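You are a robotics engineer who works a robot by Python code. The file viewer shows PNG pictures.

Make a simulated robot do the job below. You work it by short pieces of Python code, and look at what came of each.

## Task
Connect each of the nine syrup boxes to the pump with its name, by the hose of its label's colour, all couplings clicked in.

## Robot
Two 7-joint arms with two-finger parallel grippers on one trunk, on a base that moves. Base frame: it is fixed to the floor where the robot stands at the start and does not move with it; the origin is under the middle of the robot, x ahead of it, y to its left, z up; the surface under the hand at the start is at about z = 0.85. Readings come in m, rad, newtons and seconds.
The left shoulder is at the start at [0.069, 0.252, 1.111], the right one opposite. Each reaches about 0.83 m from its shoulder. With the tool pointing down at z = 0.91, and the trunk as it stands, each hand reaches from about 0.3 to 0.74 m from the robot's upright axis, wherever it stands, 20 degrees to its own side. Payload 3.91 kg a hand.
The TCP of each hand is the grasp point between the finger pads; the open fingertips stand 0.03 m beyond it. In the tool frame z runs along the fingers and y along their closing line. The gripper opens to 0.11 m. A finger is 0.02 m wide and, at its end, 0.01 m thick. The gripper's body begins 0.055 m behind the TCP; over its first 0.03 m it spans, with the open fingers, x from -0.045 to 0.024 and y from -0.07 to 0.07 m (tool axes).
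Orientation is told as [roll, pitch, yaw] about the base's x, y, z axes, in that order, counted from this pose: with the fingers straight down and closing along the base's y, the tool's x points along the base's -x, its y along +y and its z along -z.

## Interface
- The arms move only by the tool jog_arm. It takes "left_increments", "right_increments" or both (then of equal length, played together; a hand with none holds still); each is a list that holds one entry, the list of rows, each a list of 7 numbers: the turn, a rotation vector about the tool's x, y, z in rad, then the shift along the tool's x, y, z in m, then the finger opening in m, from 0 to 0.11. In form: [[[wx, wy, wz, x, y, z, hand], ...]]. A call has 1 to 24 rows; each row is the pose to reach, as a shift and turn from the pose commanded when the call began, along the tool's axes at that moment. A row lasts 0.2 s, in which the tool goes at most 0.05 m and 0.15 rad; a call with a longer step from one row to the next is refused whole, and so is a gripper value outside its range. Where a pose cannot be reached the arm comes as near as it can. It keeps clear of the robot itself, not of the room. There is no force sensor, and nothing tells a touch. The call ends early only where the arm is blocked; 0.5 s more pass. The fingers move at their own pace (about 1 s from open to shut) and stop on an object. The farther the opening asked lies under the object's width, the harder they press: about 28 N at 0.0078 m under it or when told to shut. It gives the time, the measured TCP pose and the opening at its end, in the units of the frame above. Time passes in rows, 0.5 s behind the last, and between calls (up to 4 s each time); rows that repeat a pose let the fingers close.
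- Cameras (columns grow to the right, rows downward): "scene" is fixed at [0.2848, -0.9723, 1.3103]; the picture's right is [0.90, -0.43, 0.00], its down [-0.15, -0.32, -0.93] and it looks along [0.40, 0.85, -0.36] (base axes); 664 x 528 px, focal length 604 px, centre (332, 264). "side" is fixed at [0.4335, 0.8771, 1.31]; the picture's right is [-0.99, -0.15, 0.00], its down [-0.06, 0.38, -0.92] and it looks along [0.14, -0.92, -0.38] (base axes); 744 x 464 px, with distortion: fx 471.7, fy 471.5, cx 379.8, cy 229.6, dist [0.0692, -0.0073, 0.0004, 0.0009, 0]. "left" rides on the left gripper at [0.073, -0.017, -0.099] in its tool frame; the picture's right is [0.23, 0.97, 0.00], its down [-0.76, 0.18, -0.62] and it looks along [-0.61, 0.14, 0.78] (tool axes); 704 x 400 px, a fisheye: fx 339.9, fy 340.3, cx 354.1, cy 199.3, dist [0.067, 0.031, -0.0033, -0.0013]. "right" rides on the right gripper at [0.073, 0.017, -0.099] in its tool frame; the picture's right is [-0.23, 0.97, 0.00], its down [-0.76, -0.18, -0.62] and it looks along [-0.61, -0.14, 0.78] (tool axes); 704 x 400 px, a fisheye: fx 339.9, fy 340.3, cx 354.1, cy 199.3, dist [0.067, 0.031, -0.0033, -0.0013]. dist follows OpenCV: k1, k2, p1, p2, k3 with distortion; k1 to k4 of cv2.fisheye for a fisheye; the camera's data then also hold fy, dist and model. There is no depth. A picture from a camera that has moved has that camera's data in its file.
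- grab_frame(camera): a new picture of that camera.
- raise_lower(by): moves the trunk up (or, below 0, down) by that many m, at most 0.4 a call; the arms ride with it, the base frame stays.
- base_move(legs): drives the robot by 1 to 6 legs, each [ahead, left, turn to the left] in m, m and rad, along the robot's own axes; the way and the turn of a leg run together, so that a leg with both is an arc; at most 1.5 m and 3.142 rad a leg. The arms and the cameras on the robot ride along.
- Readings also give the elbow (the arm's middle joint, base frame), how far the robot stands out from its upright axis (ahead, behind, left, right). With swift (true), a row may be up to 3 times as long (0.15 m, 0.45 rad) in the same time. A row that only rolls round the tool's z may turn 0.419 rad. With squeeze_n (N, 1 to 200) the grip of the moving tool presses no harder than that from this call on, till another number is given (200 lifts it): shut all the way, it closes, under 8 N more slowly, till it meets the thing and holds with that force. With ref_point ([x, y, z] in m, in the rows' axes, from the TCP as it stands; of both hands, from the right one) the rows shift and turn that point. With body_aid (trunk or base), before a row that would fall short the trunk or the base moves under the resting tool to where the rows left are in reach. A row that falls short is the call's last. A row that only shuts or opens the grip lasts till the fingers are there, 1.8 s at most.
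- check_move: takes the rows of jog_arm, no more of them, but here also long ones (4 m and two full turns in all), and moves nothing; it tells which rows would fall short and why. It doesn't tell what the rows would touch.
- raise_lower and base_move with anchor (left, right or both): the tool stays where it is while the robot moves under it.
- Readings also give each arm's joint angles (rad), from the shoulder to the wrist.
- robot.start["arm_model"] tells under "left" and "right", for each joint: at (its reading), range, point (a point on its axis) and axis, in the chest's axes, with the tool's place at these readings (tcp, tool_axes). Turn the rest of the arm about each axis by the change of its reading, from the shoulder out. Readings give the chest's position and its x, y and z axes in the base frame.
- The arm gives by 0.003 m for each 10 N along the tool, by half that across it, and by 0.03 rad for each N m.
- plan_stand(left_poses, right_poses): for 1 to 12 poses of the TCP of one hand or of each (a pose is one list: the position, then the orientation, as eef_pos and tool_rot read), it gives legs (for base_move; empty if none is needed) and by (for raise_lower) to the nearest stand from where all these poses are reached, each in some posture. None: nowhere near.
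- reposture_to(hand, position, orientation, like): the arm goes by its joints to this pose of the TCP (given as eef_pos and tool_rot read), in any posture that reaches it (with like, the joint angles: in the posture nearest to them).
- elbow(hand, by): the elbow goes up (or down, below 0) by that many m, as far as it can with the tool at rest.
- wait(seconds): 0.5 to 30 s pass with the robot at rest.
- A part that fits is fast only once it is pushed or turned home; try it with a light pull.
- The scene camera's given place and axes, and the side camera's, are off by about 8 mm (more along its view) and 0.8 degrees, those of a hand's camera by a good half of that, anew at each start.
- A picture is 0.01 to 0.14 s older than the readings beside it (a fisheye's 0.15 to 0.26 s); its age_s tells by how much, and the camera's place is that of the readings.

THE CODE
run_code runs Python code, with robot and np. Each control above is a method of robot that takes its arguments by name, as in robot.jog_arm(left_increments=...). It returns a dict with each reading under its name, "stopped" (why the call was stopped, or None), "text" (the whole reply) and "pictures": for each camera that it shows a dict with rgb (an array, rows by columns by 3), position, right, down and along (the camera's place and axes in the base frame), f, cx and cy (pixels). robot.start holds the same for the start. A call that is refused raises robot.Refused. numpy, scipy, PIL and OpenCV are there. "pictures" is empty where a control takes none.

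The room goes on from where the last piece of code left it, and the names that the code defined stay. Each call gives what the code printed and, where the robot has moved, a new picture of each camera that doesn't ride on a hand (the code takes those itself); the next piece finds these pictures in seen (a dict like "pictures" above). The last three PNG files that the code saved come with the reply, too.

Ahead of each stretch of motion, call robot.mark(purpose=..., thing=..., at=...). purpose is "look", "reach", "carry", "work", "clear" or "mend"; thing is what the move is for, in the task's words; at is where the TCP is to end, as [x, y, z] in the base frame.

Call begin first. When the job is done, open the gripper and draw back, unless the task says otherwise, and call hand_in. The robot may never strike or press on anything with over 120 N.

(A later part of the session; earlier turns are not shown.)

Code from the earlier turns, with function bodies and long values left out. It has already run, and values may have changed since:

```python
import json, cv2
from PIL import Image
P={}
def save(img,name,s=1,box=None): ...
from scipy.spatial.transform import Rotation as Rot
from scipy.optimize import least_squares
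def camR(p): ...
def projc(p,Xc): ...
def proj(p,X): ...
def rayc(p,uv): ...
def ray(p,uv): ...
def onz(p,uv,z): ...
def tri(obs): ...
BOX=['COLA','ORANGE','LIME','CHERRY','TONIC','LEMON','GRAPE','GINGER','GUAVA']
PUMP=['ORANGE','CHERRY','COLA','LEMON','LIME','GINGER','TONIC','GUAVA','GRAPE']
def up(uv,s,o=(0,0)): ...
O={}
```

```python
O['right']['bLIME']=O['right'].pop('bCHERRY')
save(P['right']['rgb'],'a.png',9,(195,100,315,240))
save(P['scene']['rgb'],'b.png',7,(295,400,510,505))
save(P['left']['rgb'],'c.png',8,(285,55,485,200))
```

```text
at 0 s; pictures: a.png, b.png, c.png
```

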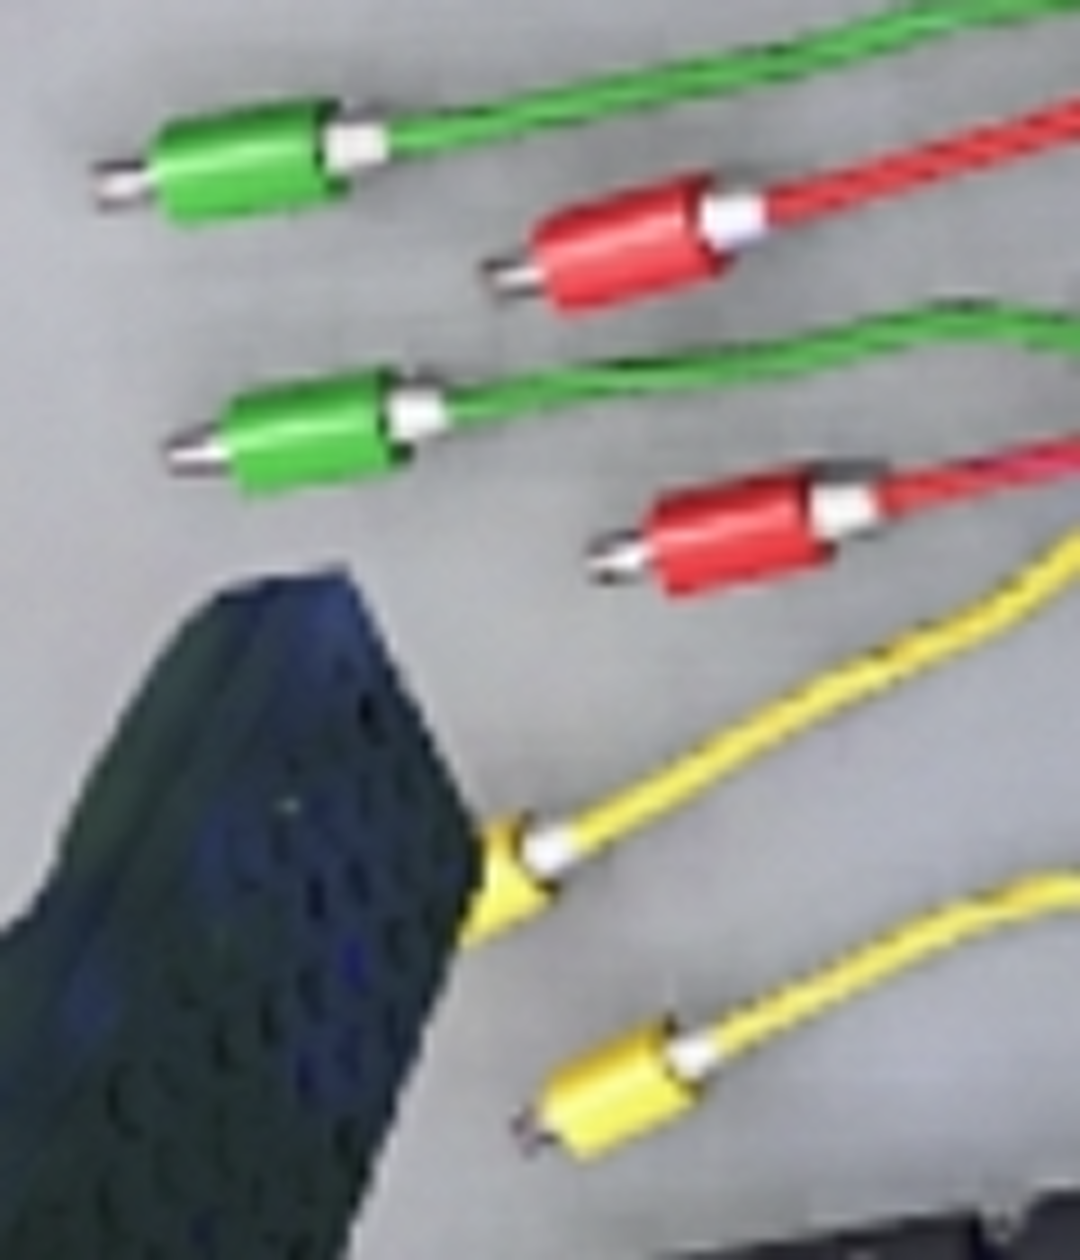

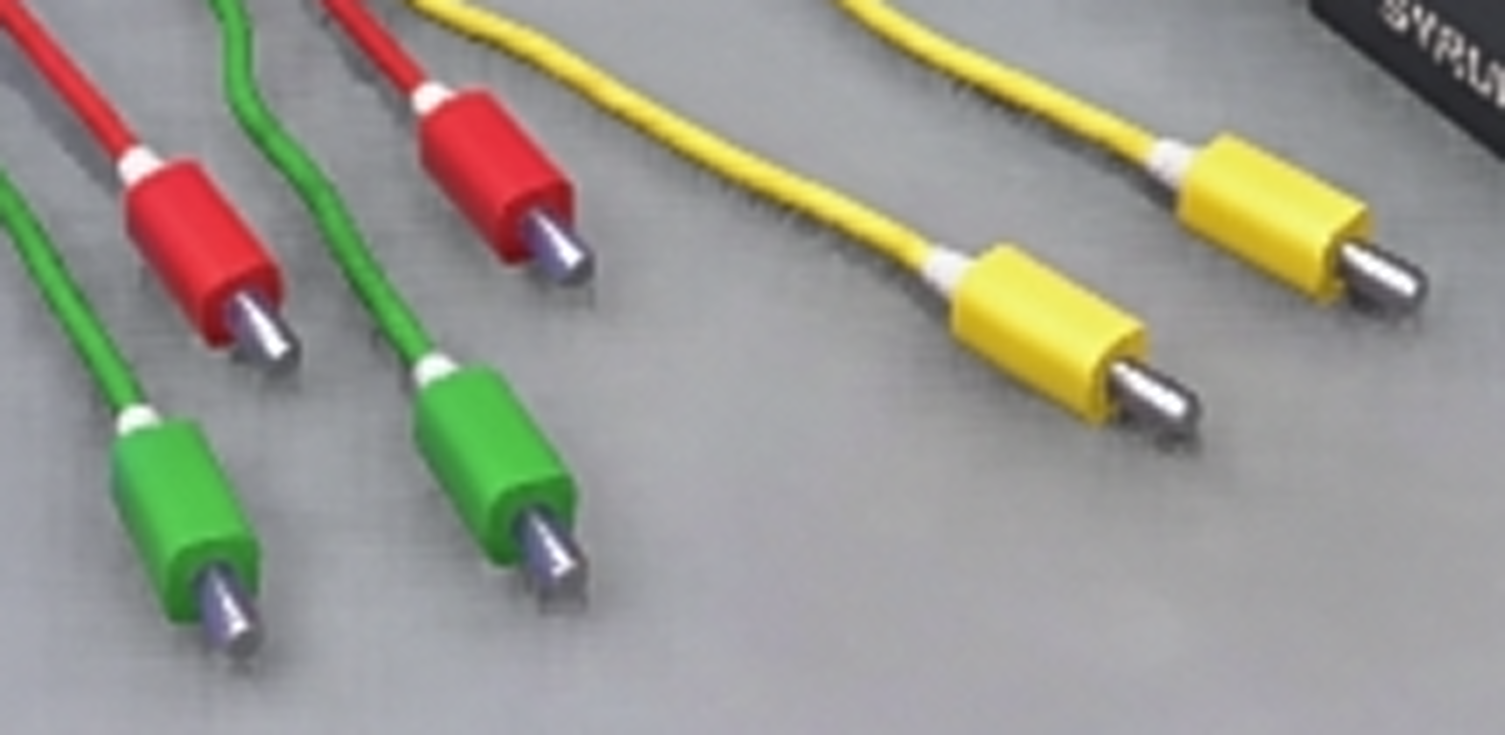

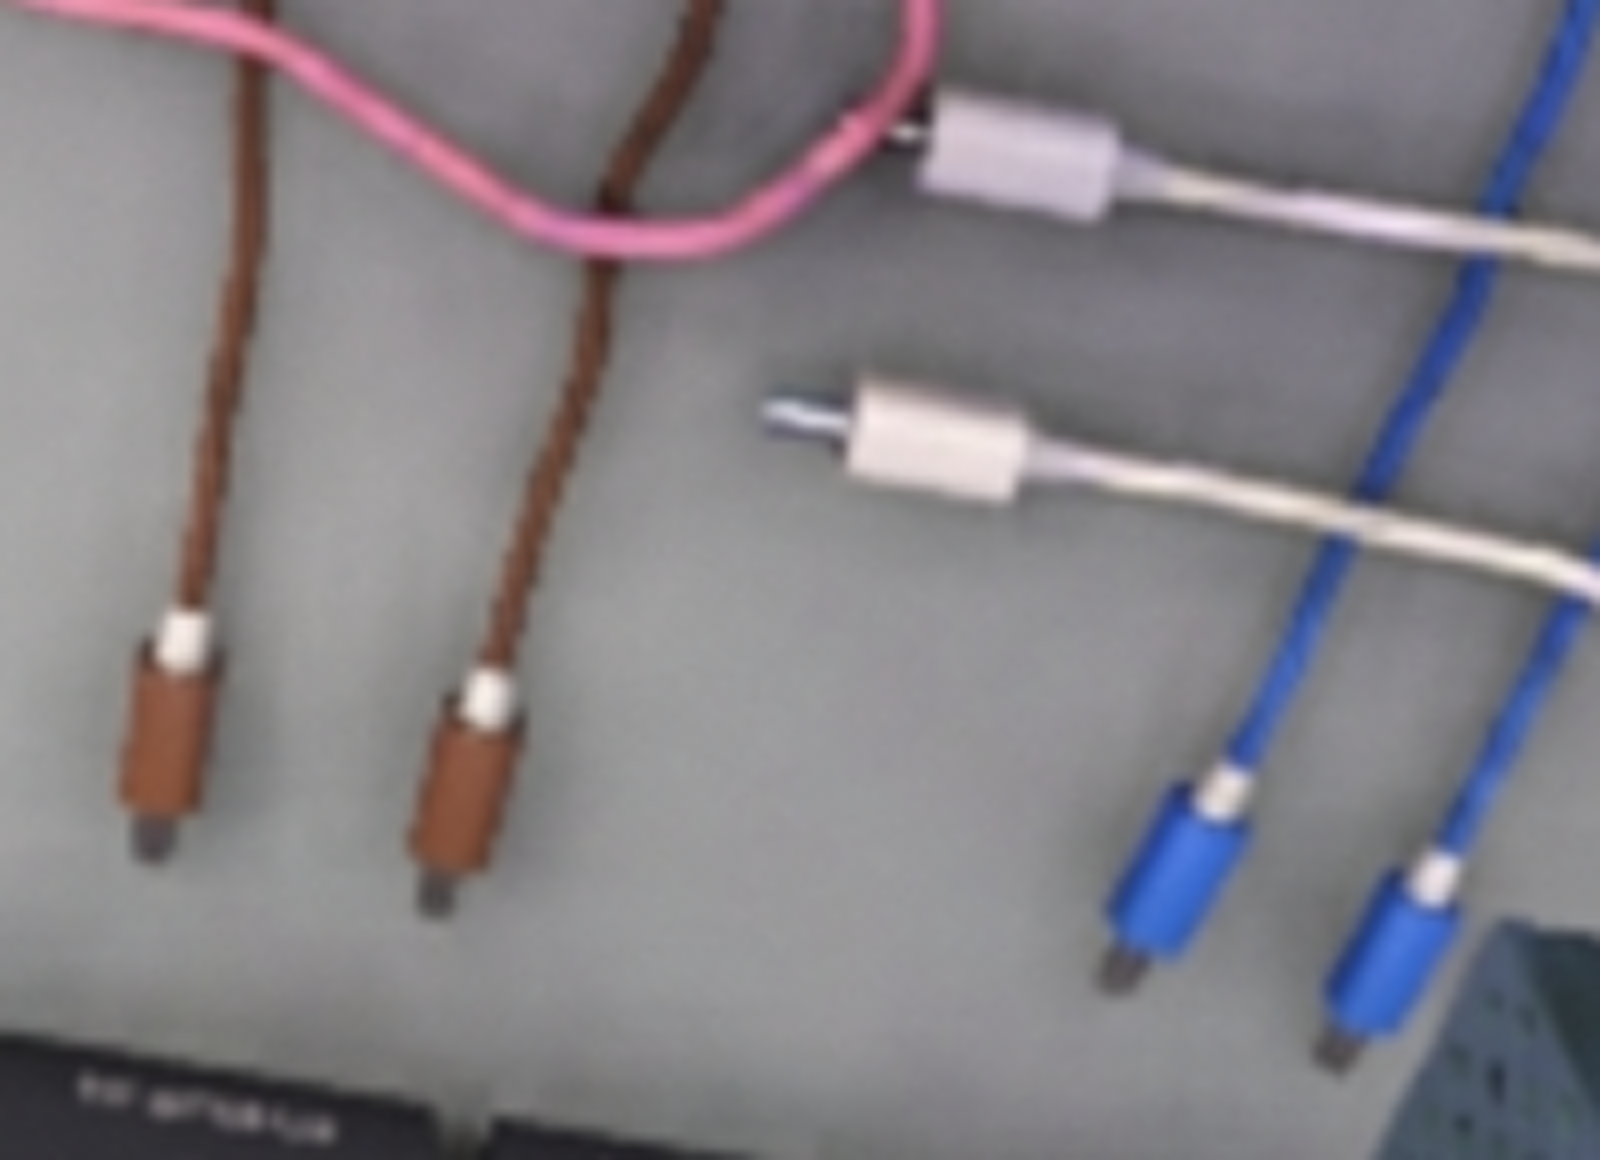

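```python
def add(cam,s,o,d):
    for k,u in d.items(): O[cam][k]=up(u,s,o)
add('right',9,(195,100),dict(cgreen1=(357,146),tgreen1=(92,185),cred1=(733,217),tred1=(481,278),cgreen2=(418,412),tgreen2=(165,456),cred2=(843,510),tred2=(588,563),cyellow1=(550,852),cyellow2=(692,1055),tyellow2=(520,1135)))
add('right',6,(300,0),dict(corange1=(760,322),torange1=(842,103),corange2=(958,427),torange2=(1043,219),cpurple1=(861,952),tpurple1=(958,1042),cpurple2=(1076,765)))
add('right',2,(0,0),dict(cpink1=(1093,56),tpink1=(1021,61),cpink2=(1068,131),tpink2=(1000,135),cbrown1=(1220,263),tbrown1=(1211,311),cbrown2=(1273,256),tbrown2=(1261,302),twhite2=(1319,179)))
add('scene',7,(295,400),dict(cgreen1=(137,420),tgreen1=(240,637),cred1=(140,165),tred1=(285,353),cgreen2=(436,370),tgreen2=(568,575),cred2=(432,98),tred2=(578,265),cyellow1=(944,270),tyellow1=(1188,412),cyellow2=(1168,160),tyellow2=(1418,290)))
add('scene',7,(180,295),dict(corange1=(296,418),torange1=(73,426),corange2=(380,306),torange2=(168,314),cpurple1=(986,242),tpurple1=(1088,192),cpurple2=(729,188),tpurple2=(832,118),tpink1=(110,215),tpink2=(325,205)))
add('scene',2.5,(0,0),dict(cbrown1=(656,681),tbrown1=(711,673),cbrown2=(633,659),tbrown2=(688,651),cblue1=(569,612),tblue1=(622,606),cblue2=(563,596),tblue2=(613,590),twhite2=(544,657)))
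add('side',4,(100,70),dict(cbrown1=(877,907),tbrown1=(773,902),cbrown2=(845,972),tbrown2=(734,966),cblue1=(773,1183),tblue1=(648,1163),cblue2=(708,1273),tblue2=(572,1258),cwhite2=(961,1092),cwhite1=(1093,1102),cpink1=(1293,794),cpink2=(1197,773),cpurple2=(1068,701),tpurple2=(985,721),cpurple1=(1018,653),tpurple1=(942,677),corange2=(1229,694),torange2=(1303,715),corange1=(1290,667),torange1=(1363,689),cgreen1=(1282,515),cgreen2=(1215,507),cred1=(1235,535),cred2=(1155,532),cyellow1=(1091,497),cyellow2=(1019,497)))
add('left',8,(285,55),dict(cbrown1=(183,640),tbrown1=(150,860),cbrown2=(488,698),tbrown2=(434,915),cblue1=(1224,792),tblue1=(1112,990),cblue2=(1435,877),tblue2=(1328,1068),twhite2=(762,410),cwhite2=(1052,457),cwhite1=(1140,173)))
add('left',2,(0,0),dict(cpink2=(419,49),tpink2=(349,35),cpurple2=(307,155),tpurple2=(345,211),cpurple1=(236,199),tpurple1=(277,247),corange2=(268,20)))
def corr(p,d):
    q=dict(p); R=camR(p); q['position']=p['position']+R@d[:3]; R2=R@Rot.from_rotvec(d[3:6]).as_matrix()
    q['right'],q['down'],q['along']=R2.T; return q
CAMS=['scene','side','left','right']
names=sorted({k for c in O for k in O[c] if k[0] in 'ct'})
def ports(g):
    # g: x0,y0,yaw,pitch,zp,dxb,zb,dyb
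    u=np.array([np.sin(g[2]),-np.cos(g[2]),0]); n=np.array([np.cos(g[2]),np.sin(g[2]),0]); D={}
    for i in range(9):
        D['p'+PUMP[i]]=np.array([g[0],g[1],g[4]])+u*g[3]*(i-4)
        D['b'+BOX[i]]=np.array([g[0],g[1],g[6]])+u*(g[3]*(i-4)+g[7])+n*g[5]
    return D
x0=np.r_[np.zeros(24),[0.76,-0.055,0.02,0.1055,0.9,0.03,1.028,0],0.86]
for k in names:
    c=[c for c in O if k in O[c]][0]; x0=np.r_[x0,onz(P[c],O[c][k],0.86)[0,:2]]
def unpack(x):
    D=ports(x[24:32])
    for i,k in enumerate(names): D[k]=np.r_[x[33+2*i:35+2*i],x[32]]
    return D
def res(x):
    D=unpack(x); r=[]
    for i,c in enumerate(CAMS):
        q=corr(P[c],x[6*i:6*i+6]); ks=list(O[c])
        e=proj(q,np.array([D[k] for k in ks]))-np.array([O[c][k] for k in ks])
        w=np.array([1/0.35 if k[0] in 'pb' else 1/0.7 for k in ks]); r+=list((e*w[:,None]).ravel())
        s=1 if i<2 else .55
        r+=list(x[6*i:6*i+3]/(np.array([.005,.005,.008])*s))+list(x[6*i+3:6*i+6]/(.009*s))
    return np.array(r)
S=least_squares(res,x0,loss='soft_l1',x_scale=0.01); x=S.x; D=unpack(x)
print(x[:24].reshape(4,6)); print(x[24:33]); print('rms',np.sqrt(np.mean(res(x)**2)))
C=np.linalg.inv(S.jac.T@S.jac); print('sd',np.sqrt(np.diag(C))[:33])
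DC={c:x[6*i:6*i+6] for i,c in enumerate(CAMS)}; G=x[24:32].copy(); ZP=x[32]
Q={c:corr(P[c],DC[c]) for c in CAMS}
for c in CAMS:
    print(c,{k:tuple(np.round(proj(Q[c],D[k])[0]-O[c][k],1)) for k in O[c] if np.abs(proj(Q[c],D[k])[0]-O[c][k]).max()>0.7})
for k in names:
    if k[0]=='c' and 't'+k[1:] in D:
        v=D['t'+k[1:]]-D[k]; print(k,D[k],round(np.linalg.norm(v),4),round(np.degrees(np.arctan2(v[1],v[0])),1))
def topview(q,z,x0=0.36,x1=0.82,y0=-0.65,y1=0.6,res=0.0008):
    xs=np.arange(x1,x0,-res); ys=np.arange(y1,y0,-res); X,Y=np.meshgrid(xs,ys,indexing='ij')
    uv=proj(q,np.c_[X.ravel(),Y.ravel(),np.full(X.size,z)]).astype(np.float32)
    im=cv2.remap(np.ascontiguousarray(q['rgb']),uv[:,0].reshape(X.shape),uv[:,1].reshape(X.shape),cv2.INTER_CUBIC)
    for v in np.arange(np.ceil(x0*20)/20,x1,.05):
        r=int(round((x1-v)/res)); cv2.line(im,(0,r),(12,r),(255,255,0),1); cv2.putText(im,'%.2f'%v,(14,r+4),0,.4,(255,255,0),1)
        for w in np.arange(np.ceil(y0*20)/20,y1,.05): cv2.drawMarker(im,(int(round((y1-w)/res)),r),(0,255,255),0,5,1)
    for w in np.arange(np.ceil(y0*20)/20,y1,.05):
        cc=int(round((y1-w)/res)); cv2.putText(im,'%.2f'%w,(cc-16,12),0,.4,(255,255,0),1)
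    return im
save(np.vstack([topview(Q[c],ZP-.005) for c in ['right','left']]),'a.png')
save(np.vstack([topview(Q[c],ZP-.005) for c in ['scene','side']]),'b.png')
```

```text
[[-0.0001 -0.0055 -0.0061  0.0016  0.014   0.    ]
 [-0.0019  0.0004  0.     -0.0019 -0.0039  0.0131]
 [-0.0003 -0.001  -0.0019 -0.0007 -0.0001 -0.0024]
 [ 0.0007 -0.0003  0.0039 -0.0035  0.0016 -0.0004]]
[ 0.7684 -0.0564  0.0172  0.106   0.9009  0.0335  1.0311  0.0006  0.8594]
rms 1.2034089648155002
sd [0.0036 0.0033 0.0058 0.0015 0.0028 0.0027 0.0036 0.0031 0.0052 0.0012 0.0028 0.0032 0.0022 0.0023 0.003  0.0035 0.0026 0.0023 0.0024 0.0022 0.0031 0.0037
 0.0027 0.0022 0.0031 0.0023 0.0028 0.0006 0.0034 0.0004 0.0031 0.0005 0.0035]
scene {'bGUAVA': (np.float64(-4.4), np.float64(-2.3)), 'cgreen1': (np.float64(0.1), np.float64(0.8)), 'cred1': (np.float64(1.1), np.float64(3.5)), 'tred1': (np.float64(-0.5), np.float64(-0.8)), 'cgreen2': (np.float64(0.0), np.float64(1.0)), 'cred2': (np.float64(0.7), np.float64(1.7)), 'cyellow1': (np.float64(0.7), np.float64(0.2)), 'cyellow2': (np.float64(0.7), np.float64(0.4)), 'torange1': (np.float64(-0.2), np.float64(-1.5)), 'torange2': (np.float64(-0.1), np.float64(-1.2)), 'cpurple1': (np.float64(0.4), np.float64(2.3)), 'tpurple1': (np.float64(-0.7), np.float64(-1.3)), 'cpurple2': (np.float64(-0.7), np.float64(0.2)), 'cbrown1': (np.float64(0.1), np.float64(-0.7)), 'tbrown1': (np.float64(-0.1), np.float64(-1.4)), 'tbrown2': (np.float64(-0.3), np.float64(-0.9)), 'twhite2': (np.float64(1.0), np.float64(-0.1))}
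side {'pTONIC': (np.float64(-0.1), np.float64(-0.9)), 'pGUAVA': (np.float64(0.1), np.float64(-1.3)), 'pGRAPE': (np.float64(-0.0), np.float64(-1.9)), 'cwhite2': (np.float64(-0.4), np.float64(2.1)), 'cwhite1': (np.float64(0.1), np.float64(1.5)), 'cpurple1': (np.float64(-1.1), np.float64(1.2)), 'tpurple1': (np.float64(0.3), np.float64(-1.2)), 'torange1': (np.float64(0.3), np.float64(-0.8)), 'cred1': (np.float64(0.2), np.float64(0.9)), 'cred2': (np.float64(0.1), np.float64(0.9)), 'cyellow1': (np.float64(0.8), np.float64(0.3))}
left {'pGUAVA': (np.float64(-1.6), np.float64(0.1)), 'cpurple1': (np.float64(1.9), np.float64(-0.1)), 'tpurple1': (np.float64(-1.1), np.float64(0.2))}
right {'pLIME': (np.float64(0.8), np.float64(-0.2)), 'tgreen1': (np.float64(-0.7), np.float64(0.3)), 'cred1': (np.float64(0.9), np.float64(-0.9)), 'tred1': (np.float64(-0.9), np.float64(1.2)), 'cred2': (np.float64(0.8), np.float64(-0.8)), 'cyellow1': (np.float64(0.9), np.float64(-0.9)), 'cyellow2': (np.float64(1.4), np.float64(-0.9)), 'cpurple1': (np.float64(-0.7), np.float64(-0.8)), 'cbrown2': (np.float64(-0.2), np.float64(-0.8))}
cblue1 [0.651  0.3319 0.8594] 0.0499 -5.9
cblue2 [0.6585 0.3805 0.8594] 0.0497 -2.5
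cbrown1 [0.6653 0.1344 0.8594] 0.0491 1.6
cbrown2 [0.6651 0.191  0.8594] 0.0495 0.5
cgreen1 [ 0.5168 -0.4543  0.8594] 0.0513 -96.8
cgreen2 [ 0.5669 -0.4646  0.8594] 0.0512 -94.5
corange1 [ 0.4915 -0.1695  0.8594] 0.0502 152.0
corange2 [ 0.5238 -0.1275  0.8594] 0.0501 152.4
cpink1 [0.4804 0.0005 0.8594] 0.0529 -92.1
cpink2 [ 0.5318 -0.0181  0.8594] 0.0505 -94.3
cpurple1 [ 0.6603 -0.1639  0.8594] 0.0462 34.9
cpurple2 [ 0.6175 -0.1029  0.8594] 0.0498 35.8
cred1 [ 0.5449 -0.3966  0.8594] 0.05 -87.6
cred2 [ 0.603  -0.3975  0.8594] 0.0508 -89.4
cwhite2 [0.5936 0.2759 0.8594] 0.0516 -85.1
cyellow1 [ 0.6607 -0.4782  0.8594] 0.0503 -73.5
cyellow2 [ 0.7155 -0.4694  0.8594] 0.0506 -72.5
at 0 s; pictures: a.png, b.png
```

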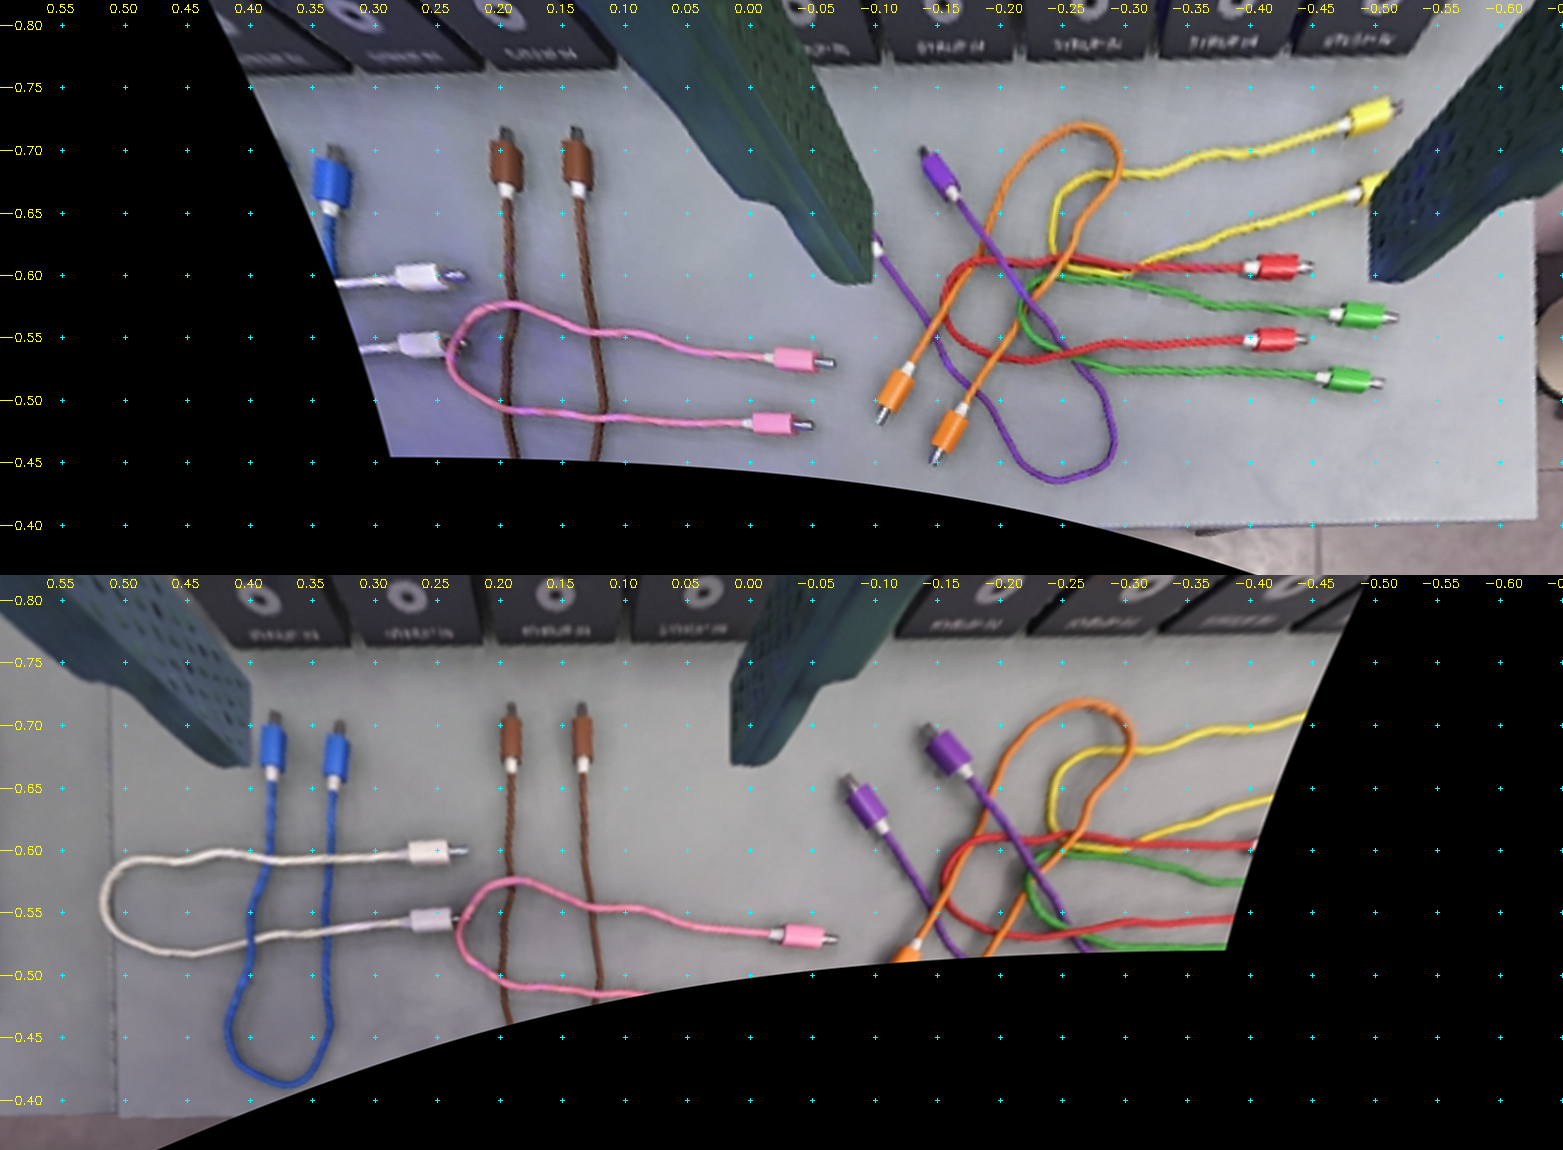

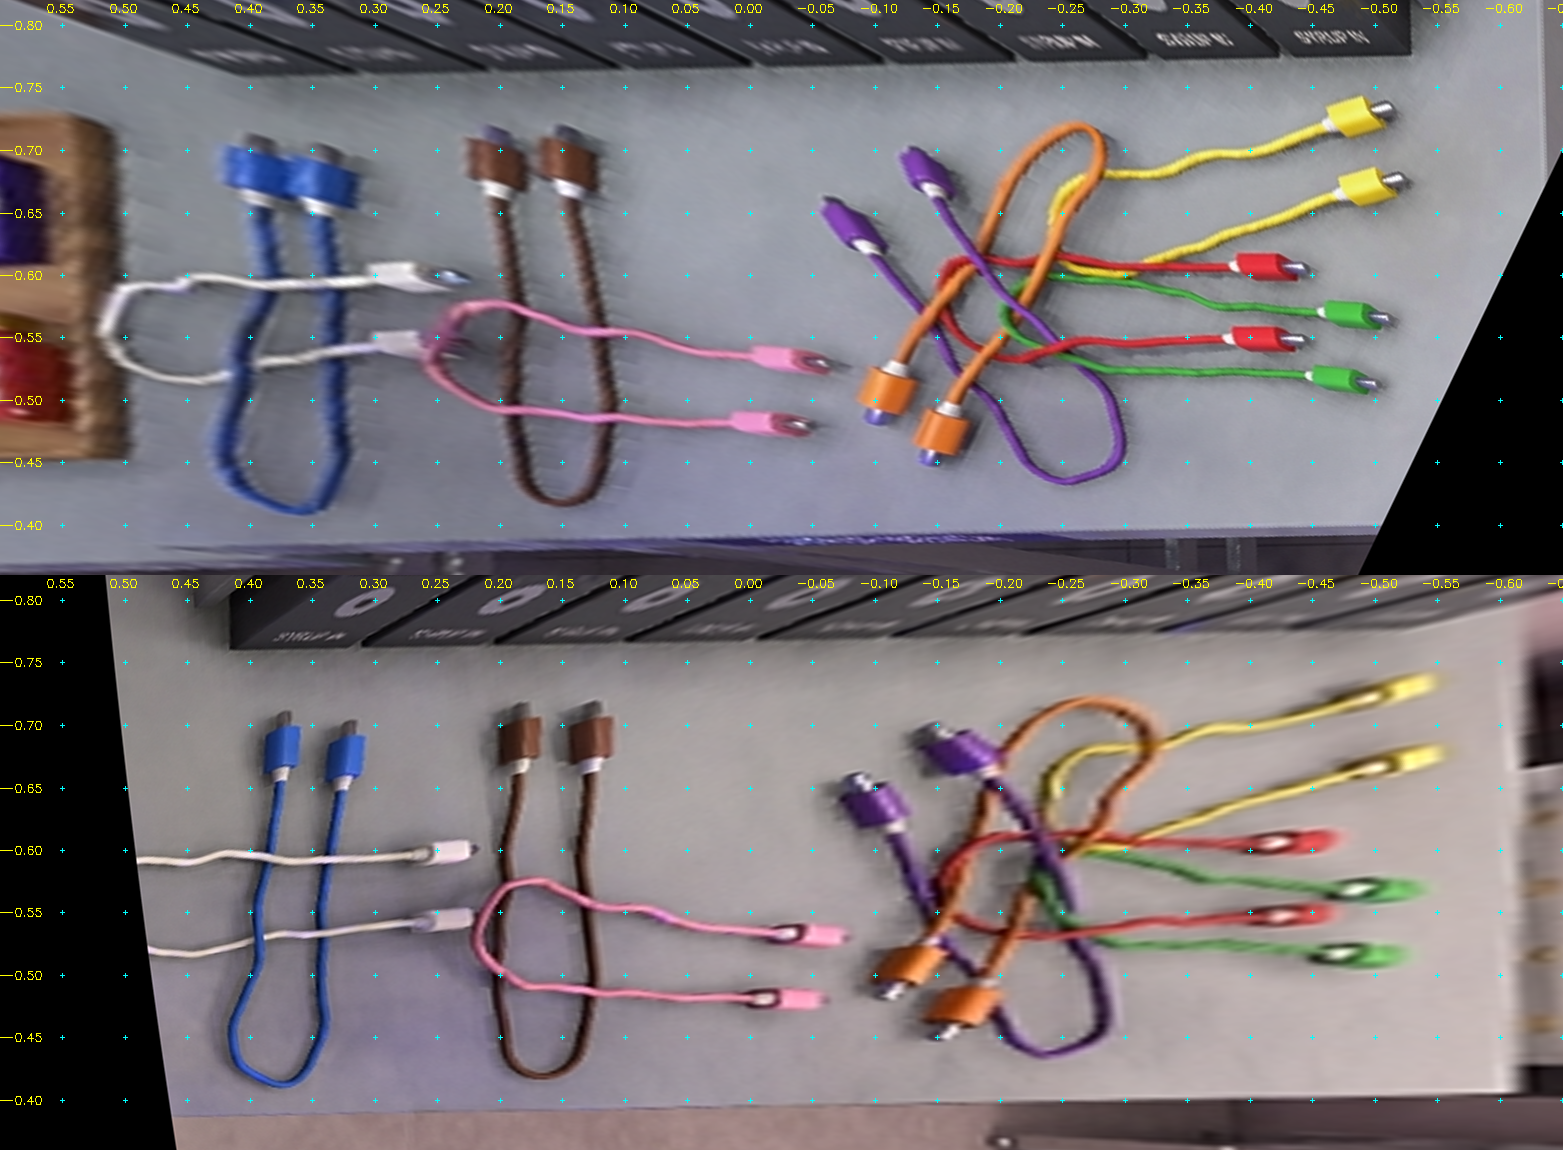

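```python
AM=robot.start['arm_model']
R0=np.diag([-1.,1,-1])
def rpy2R(r): return Rot.from_euler('xyz',r).as_matrix()@R0
def R2rpy(R): return Rot.from_matrix(R@R0.T).as_euler('xyz')
def Rg(yaw,tilt=30,roll=0):
    # plug axis along yaw (deg); fingers lean forward along it by tilt; roll about plug axis
    return Rot.from_euler('z',yaw,degrees=True).as_matrix()@Rot.from_euler('x',roll,degrees=True).as_matrix()@Rot.from_euler('y',-tilt,degrees=True).as_matrix()@R0
def rodr(a,t):
    K=np.array([[0,-a[2],a[1]],[a[2],0,-a[0]],[-a[1],a[0],0]]); return np.eye(3)+np.sin(t)*K+(1-np.cos(t))*K@K
def fk(h,q,ch):
    m=AM[h]; R=np.eye(3); t=np.zeros(3); pts=[];axs=[]
    for i in range(7):
        a=np.array(m['axis'][i]); a/=np.linalg.norm(a); p=np.array(m['point'][i])
        pts.append(R@p+t); axs.append(R@a)
        Ri=rodr(a,q[i]-m['at'][i]); t=t+R@(p-Ri@p); R=R@Ri
    cp,cR=ch
    return cp+cR@(R@np.array(m['tcp'])+t), cR@R@np.array(m['tool_axes']).T, cp+np.array(pts)@cR.T, np.array(axs)@cR.T
def chest(r): return np.array(r['chest position']),np.array(r['chest axes']).T
CH0=chest(robot.start)
for h in ['left','right']:
    p,R,pts,ax=fk(h,robot.start[h+'_joint angles'],CH0); print(p,R2rpy(R)); print(pts)
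def ik(h,p,R,ch,q0,it=60,wq=0.0):
    lo,hi=np.array(AM[h]['range']).T; q=np.clip(np.array(q0,float),lo+.01,hi-.01)
    for _ in range(it):
        pp,RR,pts,ax=fk(h,q,ch); e=np.r_[p-pp,0.25*Rot.from_matrix(R@RR.T).as_rotvec()]
        if np.linalg.norm(e)<2e-4: break
        J=np.r_[np.cross(ax,pp-pts).T,0.25*ax.T]
        for k in range(3):
            dq=J.T@np.linalg.solve(J@J.T+1e-4*np.eye(6),e)
            bad=((q<=lo+.011)&(dq<0))|((q>=hi-.011)&(dq>0))
            if not bad.any(): break
            J[:,bad]=0
        dq*=min(1,.4/np.abs(dq).max()); q=np.clip(q+dq,lo+.01,hi-.01)
    return q,np.linalg.norm(e),pts
print(Rg(0,30))
print(robot.check_move.__doc__)
ST=robot.start
def rel(h,p,R,g,p0=None,R0_=None):
    p0=np.array(ST[h+'_eef_pos']) if p0 is None else p0; R0_=rpy2R(ST[h+'_tool_rot']) if R0_ is None else R0_
    return [float(v) for v in np.r_[Rot.from_matrix(R0_.T@R).as_rotvec(),R0_.T@(np.array(p)-p0),g]]
r=robot.check_move(left_increments=[[rel('left',[0.67,0.134,0.95],Rg(0),.04),rel('left',[0.67,0.134,0.883],Rg(0),.04),rel('left',[0.735,0.156,0.924],Rg(0),.04),rel('left',[0.735,0.368,0.924],Rg(0),.04),rel('left',[0.767,0.368,1.054],Rg(0),.04),rel('left',[0.767,0.05,1.054],Rg(0),.04),rel('left',[0.767,-0.056,1.054],Rg(0),.04)]])
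print(r)
for uv in [(555,400),(600,195),(612,250),(690,375)]:
    d=ray(Q['side'],uv)[0]; print(uv,Q['side']['position']+d*(0.08-Q['side']['position'][1])/d[1])
```

```text
[0.5012 0.1656 1.2003] [-0.0001  0.0014  0.0011]
[[0.0693 0.1827 1.1112]
 [0.0693 0.2527 1.1112]
 [0.1477 0.3012 1.1494]
 [0.3412 0.3888 1.2497]
 [0.4074 0.3296 1.3014]
 [0.5015 0.1656 1.3903]
 [0.5014 0.1656 1.3353]]
[ 0.4295 -0.2528  1.2131] [-0.0013  0.0002  0.0011]
[[ 0.0693 -0.1813  1.1112]
 [ 0.0693 -0.2513  1.1112]
 [ 0.1247 -0.3242  1.1511]
 [ 0.2701 -0.474   1.2586]
 [ 0.334  -0.4158  1.3144]
 [ 0.4295 -0.2526  1.4031]
 [ 0.4295 -0.2527  1.3481]]
[[-0.866  0.     0.5  ]
 [ 0.     1.     0.   ]
 [-0.5    0.    -0.866]]
None
{'stopped': None, 'text': 'left hand would fall short: row 6, 7 (row 6: the arm is stretched; short by 0.01 m and 0.0 rad; no clear posture reaches the last pose from here; it does with the base 0.071 m ahead and -0.071 to the left; with body_aid the robot looks for a place from which the rows are in reach)', 'left hand would fall short': 'row 6, 7 (row 6: the arm is stretched; short by 0.01 m and 0.0 rad; no clear posture reaches the last pose from here; it does with the base 0.071 m ahead and -0.071 to the left; with body_aid the robot looks for a place from which the rows are in reach)', 'pictures': {}}
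(555, 400) [0.2083 0.08   0.6243]
(600, 195) [0.1881 0.08   1.0554]
(612, 250) [0.1539 0.08   0.9571]
(690, 375) [-0.0138  0.08    0.7145]
at 0 s; pictures: scene, side
```

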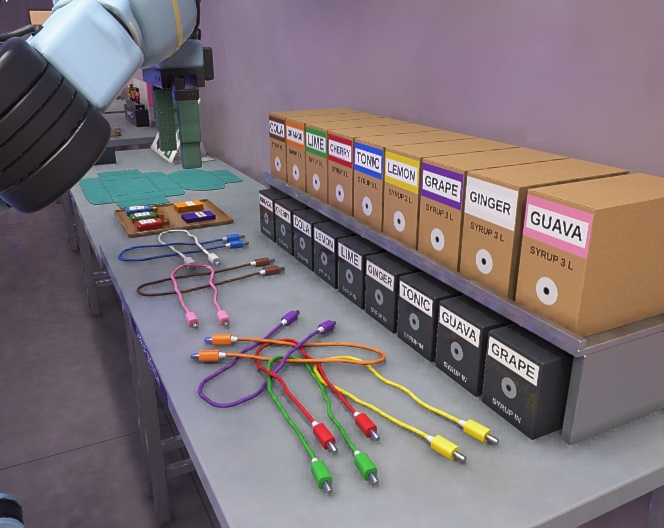

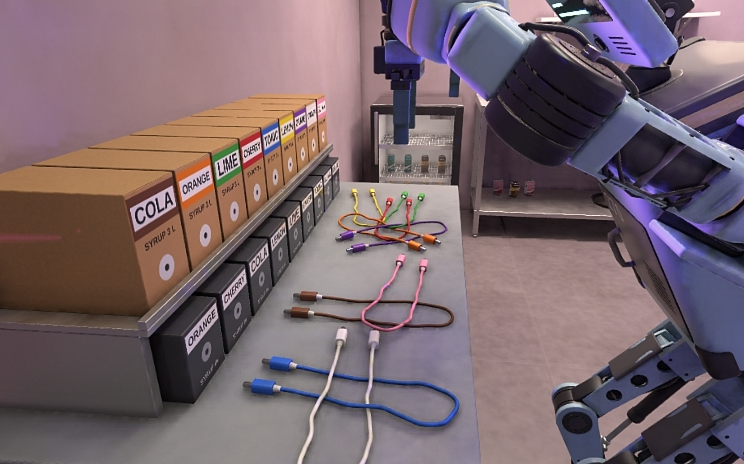

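```python
def draw(q,segs,box,s,pts=(),img=None):
    a=np.asarray(q['rgb'] if img is None else img)[box[1]:box[3],box[0]:box[2]]
    a=cv2.resize(a,None,fx=s,fy=s,interpolation=cv2.INTER_CUBIC).copy()
    f=lambda X:(((proj(q,X)-np.array(box[:2])+.5)*s-.5)*16).round().astype(np.int32)
    for sg in segs:
        sg=np.array(sg); L=np.vstack([np.linspace(sg[i],sg[i+1],6) for i in range(len(sg)-1)])
        cv2.polylines(a,[f(L)],False,(0,255,255),1,cv2.LINE_AA,4)
    for X in pts: cv2.circle(a,tuple(int(v) for v in f(X)[0]),40,(255,255,0),1,cv2.LINE_AA,4)
    return a
def cuboid(p,R,xr,yr,zr):
    c=lambda i,j,k:p+R@np.array([xr[i],yr[j],zr[k]])
    return [[c(0,0,k),c(1,0,k),c(1,1,k),c(0,1,k),c(0,0,k)] for k in (0,1)]+[[c(i,j,0),c(i,j,1)] for i in (0,1) for j in (0,1)]
def gripsegs(p,R,w):
    return cuboid(p,R,(-.045,.024),(-.07,.07),(-.085,-.055))+cuboid(p,R,(-.01,.01),(w/2,w/2+.01),(-.02,.03))+cuboid(p,R,(-.01,.01),(-w/2-.01,-w/2),(-.02,.03))
pl,Rl=np.array(ST['left_eef_pos']),rpy2R(ST['left_tool_rot']); pr,Rr=np.array(ST['right_eef_pos']),rpy2R(ST['right_tool_rot'])
sg=gripsegs(pl,Rl,.11)+gripsegs(pr,Rr,.11)
save(np.hstack([draw(Q['side'],sg,(350,0,490,180),6,[P['left']['position'],P['right']['position']]),draw(Q['scene'],sg,(120,0,240,180),6,[P['left']['position']])]),'a.png')
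save(np.vstack([draw(Q['left'],gripsegs(pl,Rl,.11),(0,0,704,400),2),draw(Q['right'],gripsegs(pr,Rr,.11),(0,0,704,400),2)]),'b.png')
# shelf lip
X,e=tri([(Q['scene'],up((1462,852),2.5)),(Q['side'],up((932,298),4,(100,70)))]);print('lip top front',X,e)
for c,uv,y in [('scene',up((1446,858),2.5),-0.545),('scene',up((1446,888),2.5),-0.545),('side',up((190,1008),4,(100,70)),0.432),('side',up((190,1066),4,(100,70)),0.432),('side',up((95,500),4,(100,70)),0.416),('side',up((338,1065),4,(100,70)),0.416),('side',up((376,1333),4,(100,70)),0.416)]:
    d=ray(Q[c],uv)[0]; print(c,Q[c]['position']+d*(y-Q[c]['position'][1])/d[1])
```

```text
lip top front [ 0.8013 -0.5578  0.996 ] [array([-1.7,  2.6]), array([-0.6, -0.9])]
scene [ 0.8094 -0.545   0.9882]
scene [ 0.8127 -0.545   0.9718]
side [0.7884 0.432  0.9902]
side [0.7927 0.432  0.9691]
side [0.7935 0.416  1.1455]
side [0.7557 0.416  0.961 ]
side [0.7603 0.416  0.8548]
at 0 s; pictures: a.png, b.png
```

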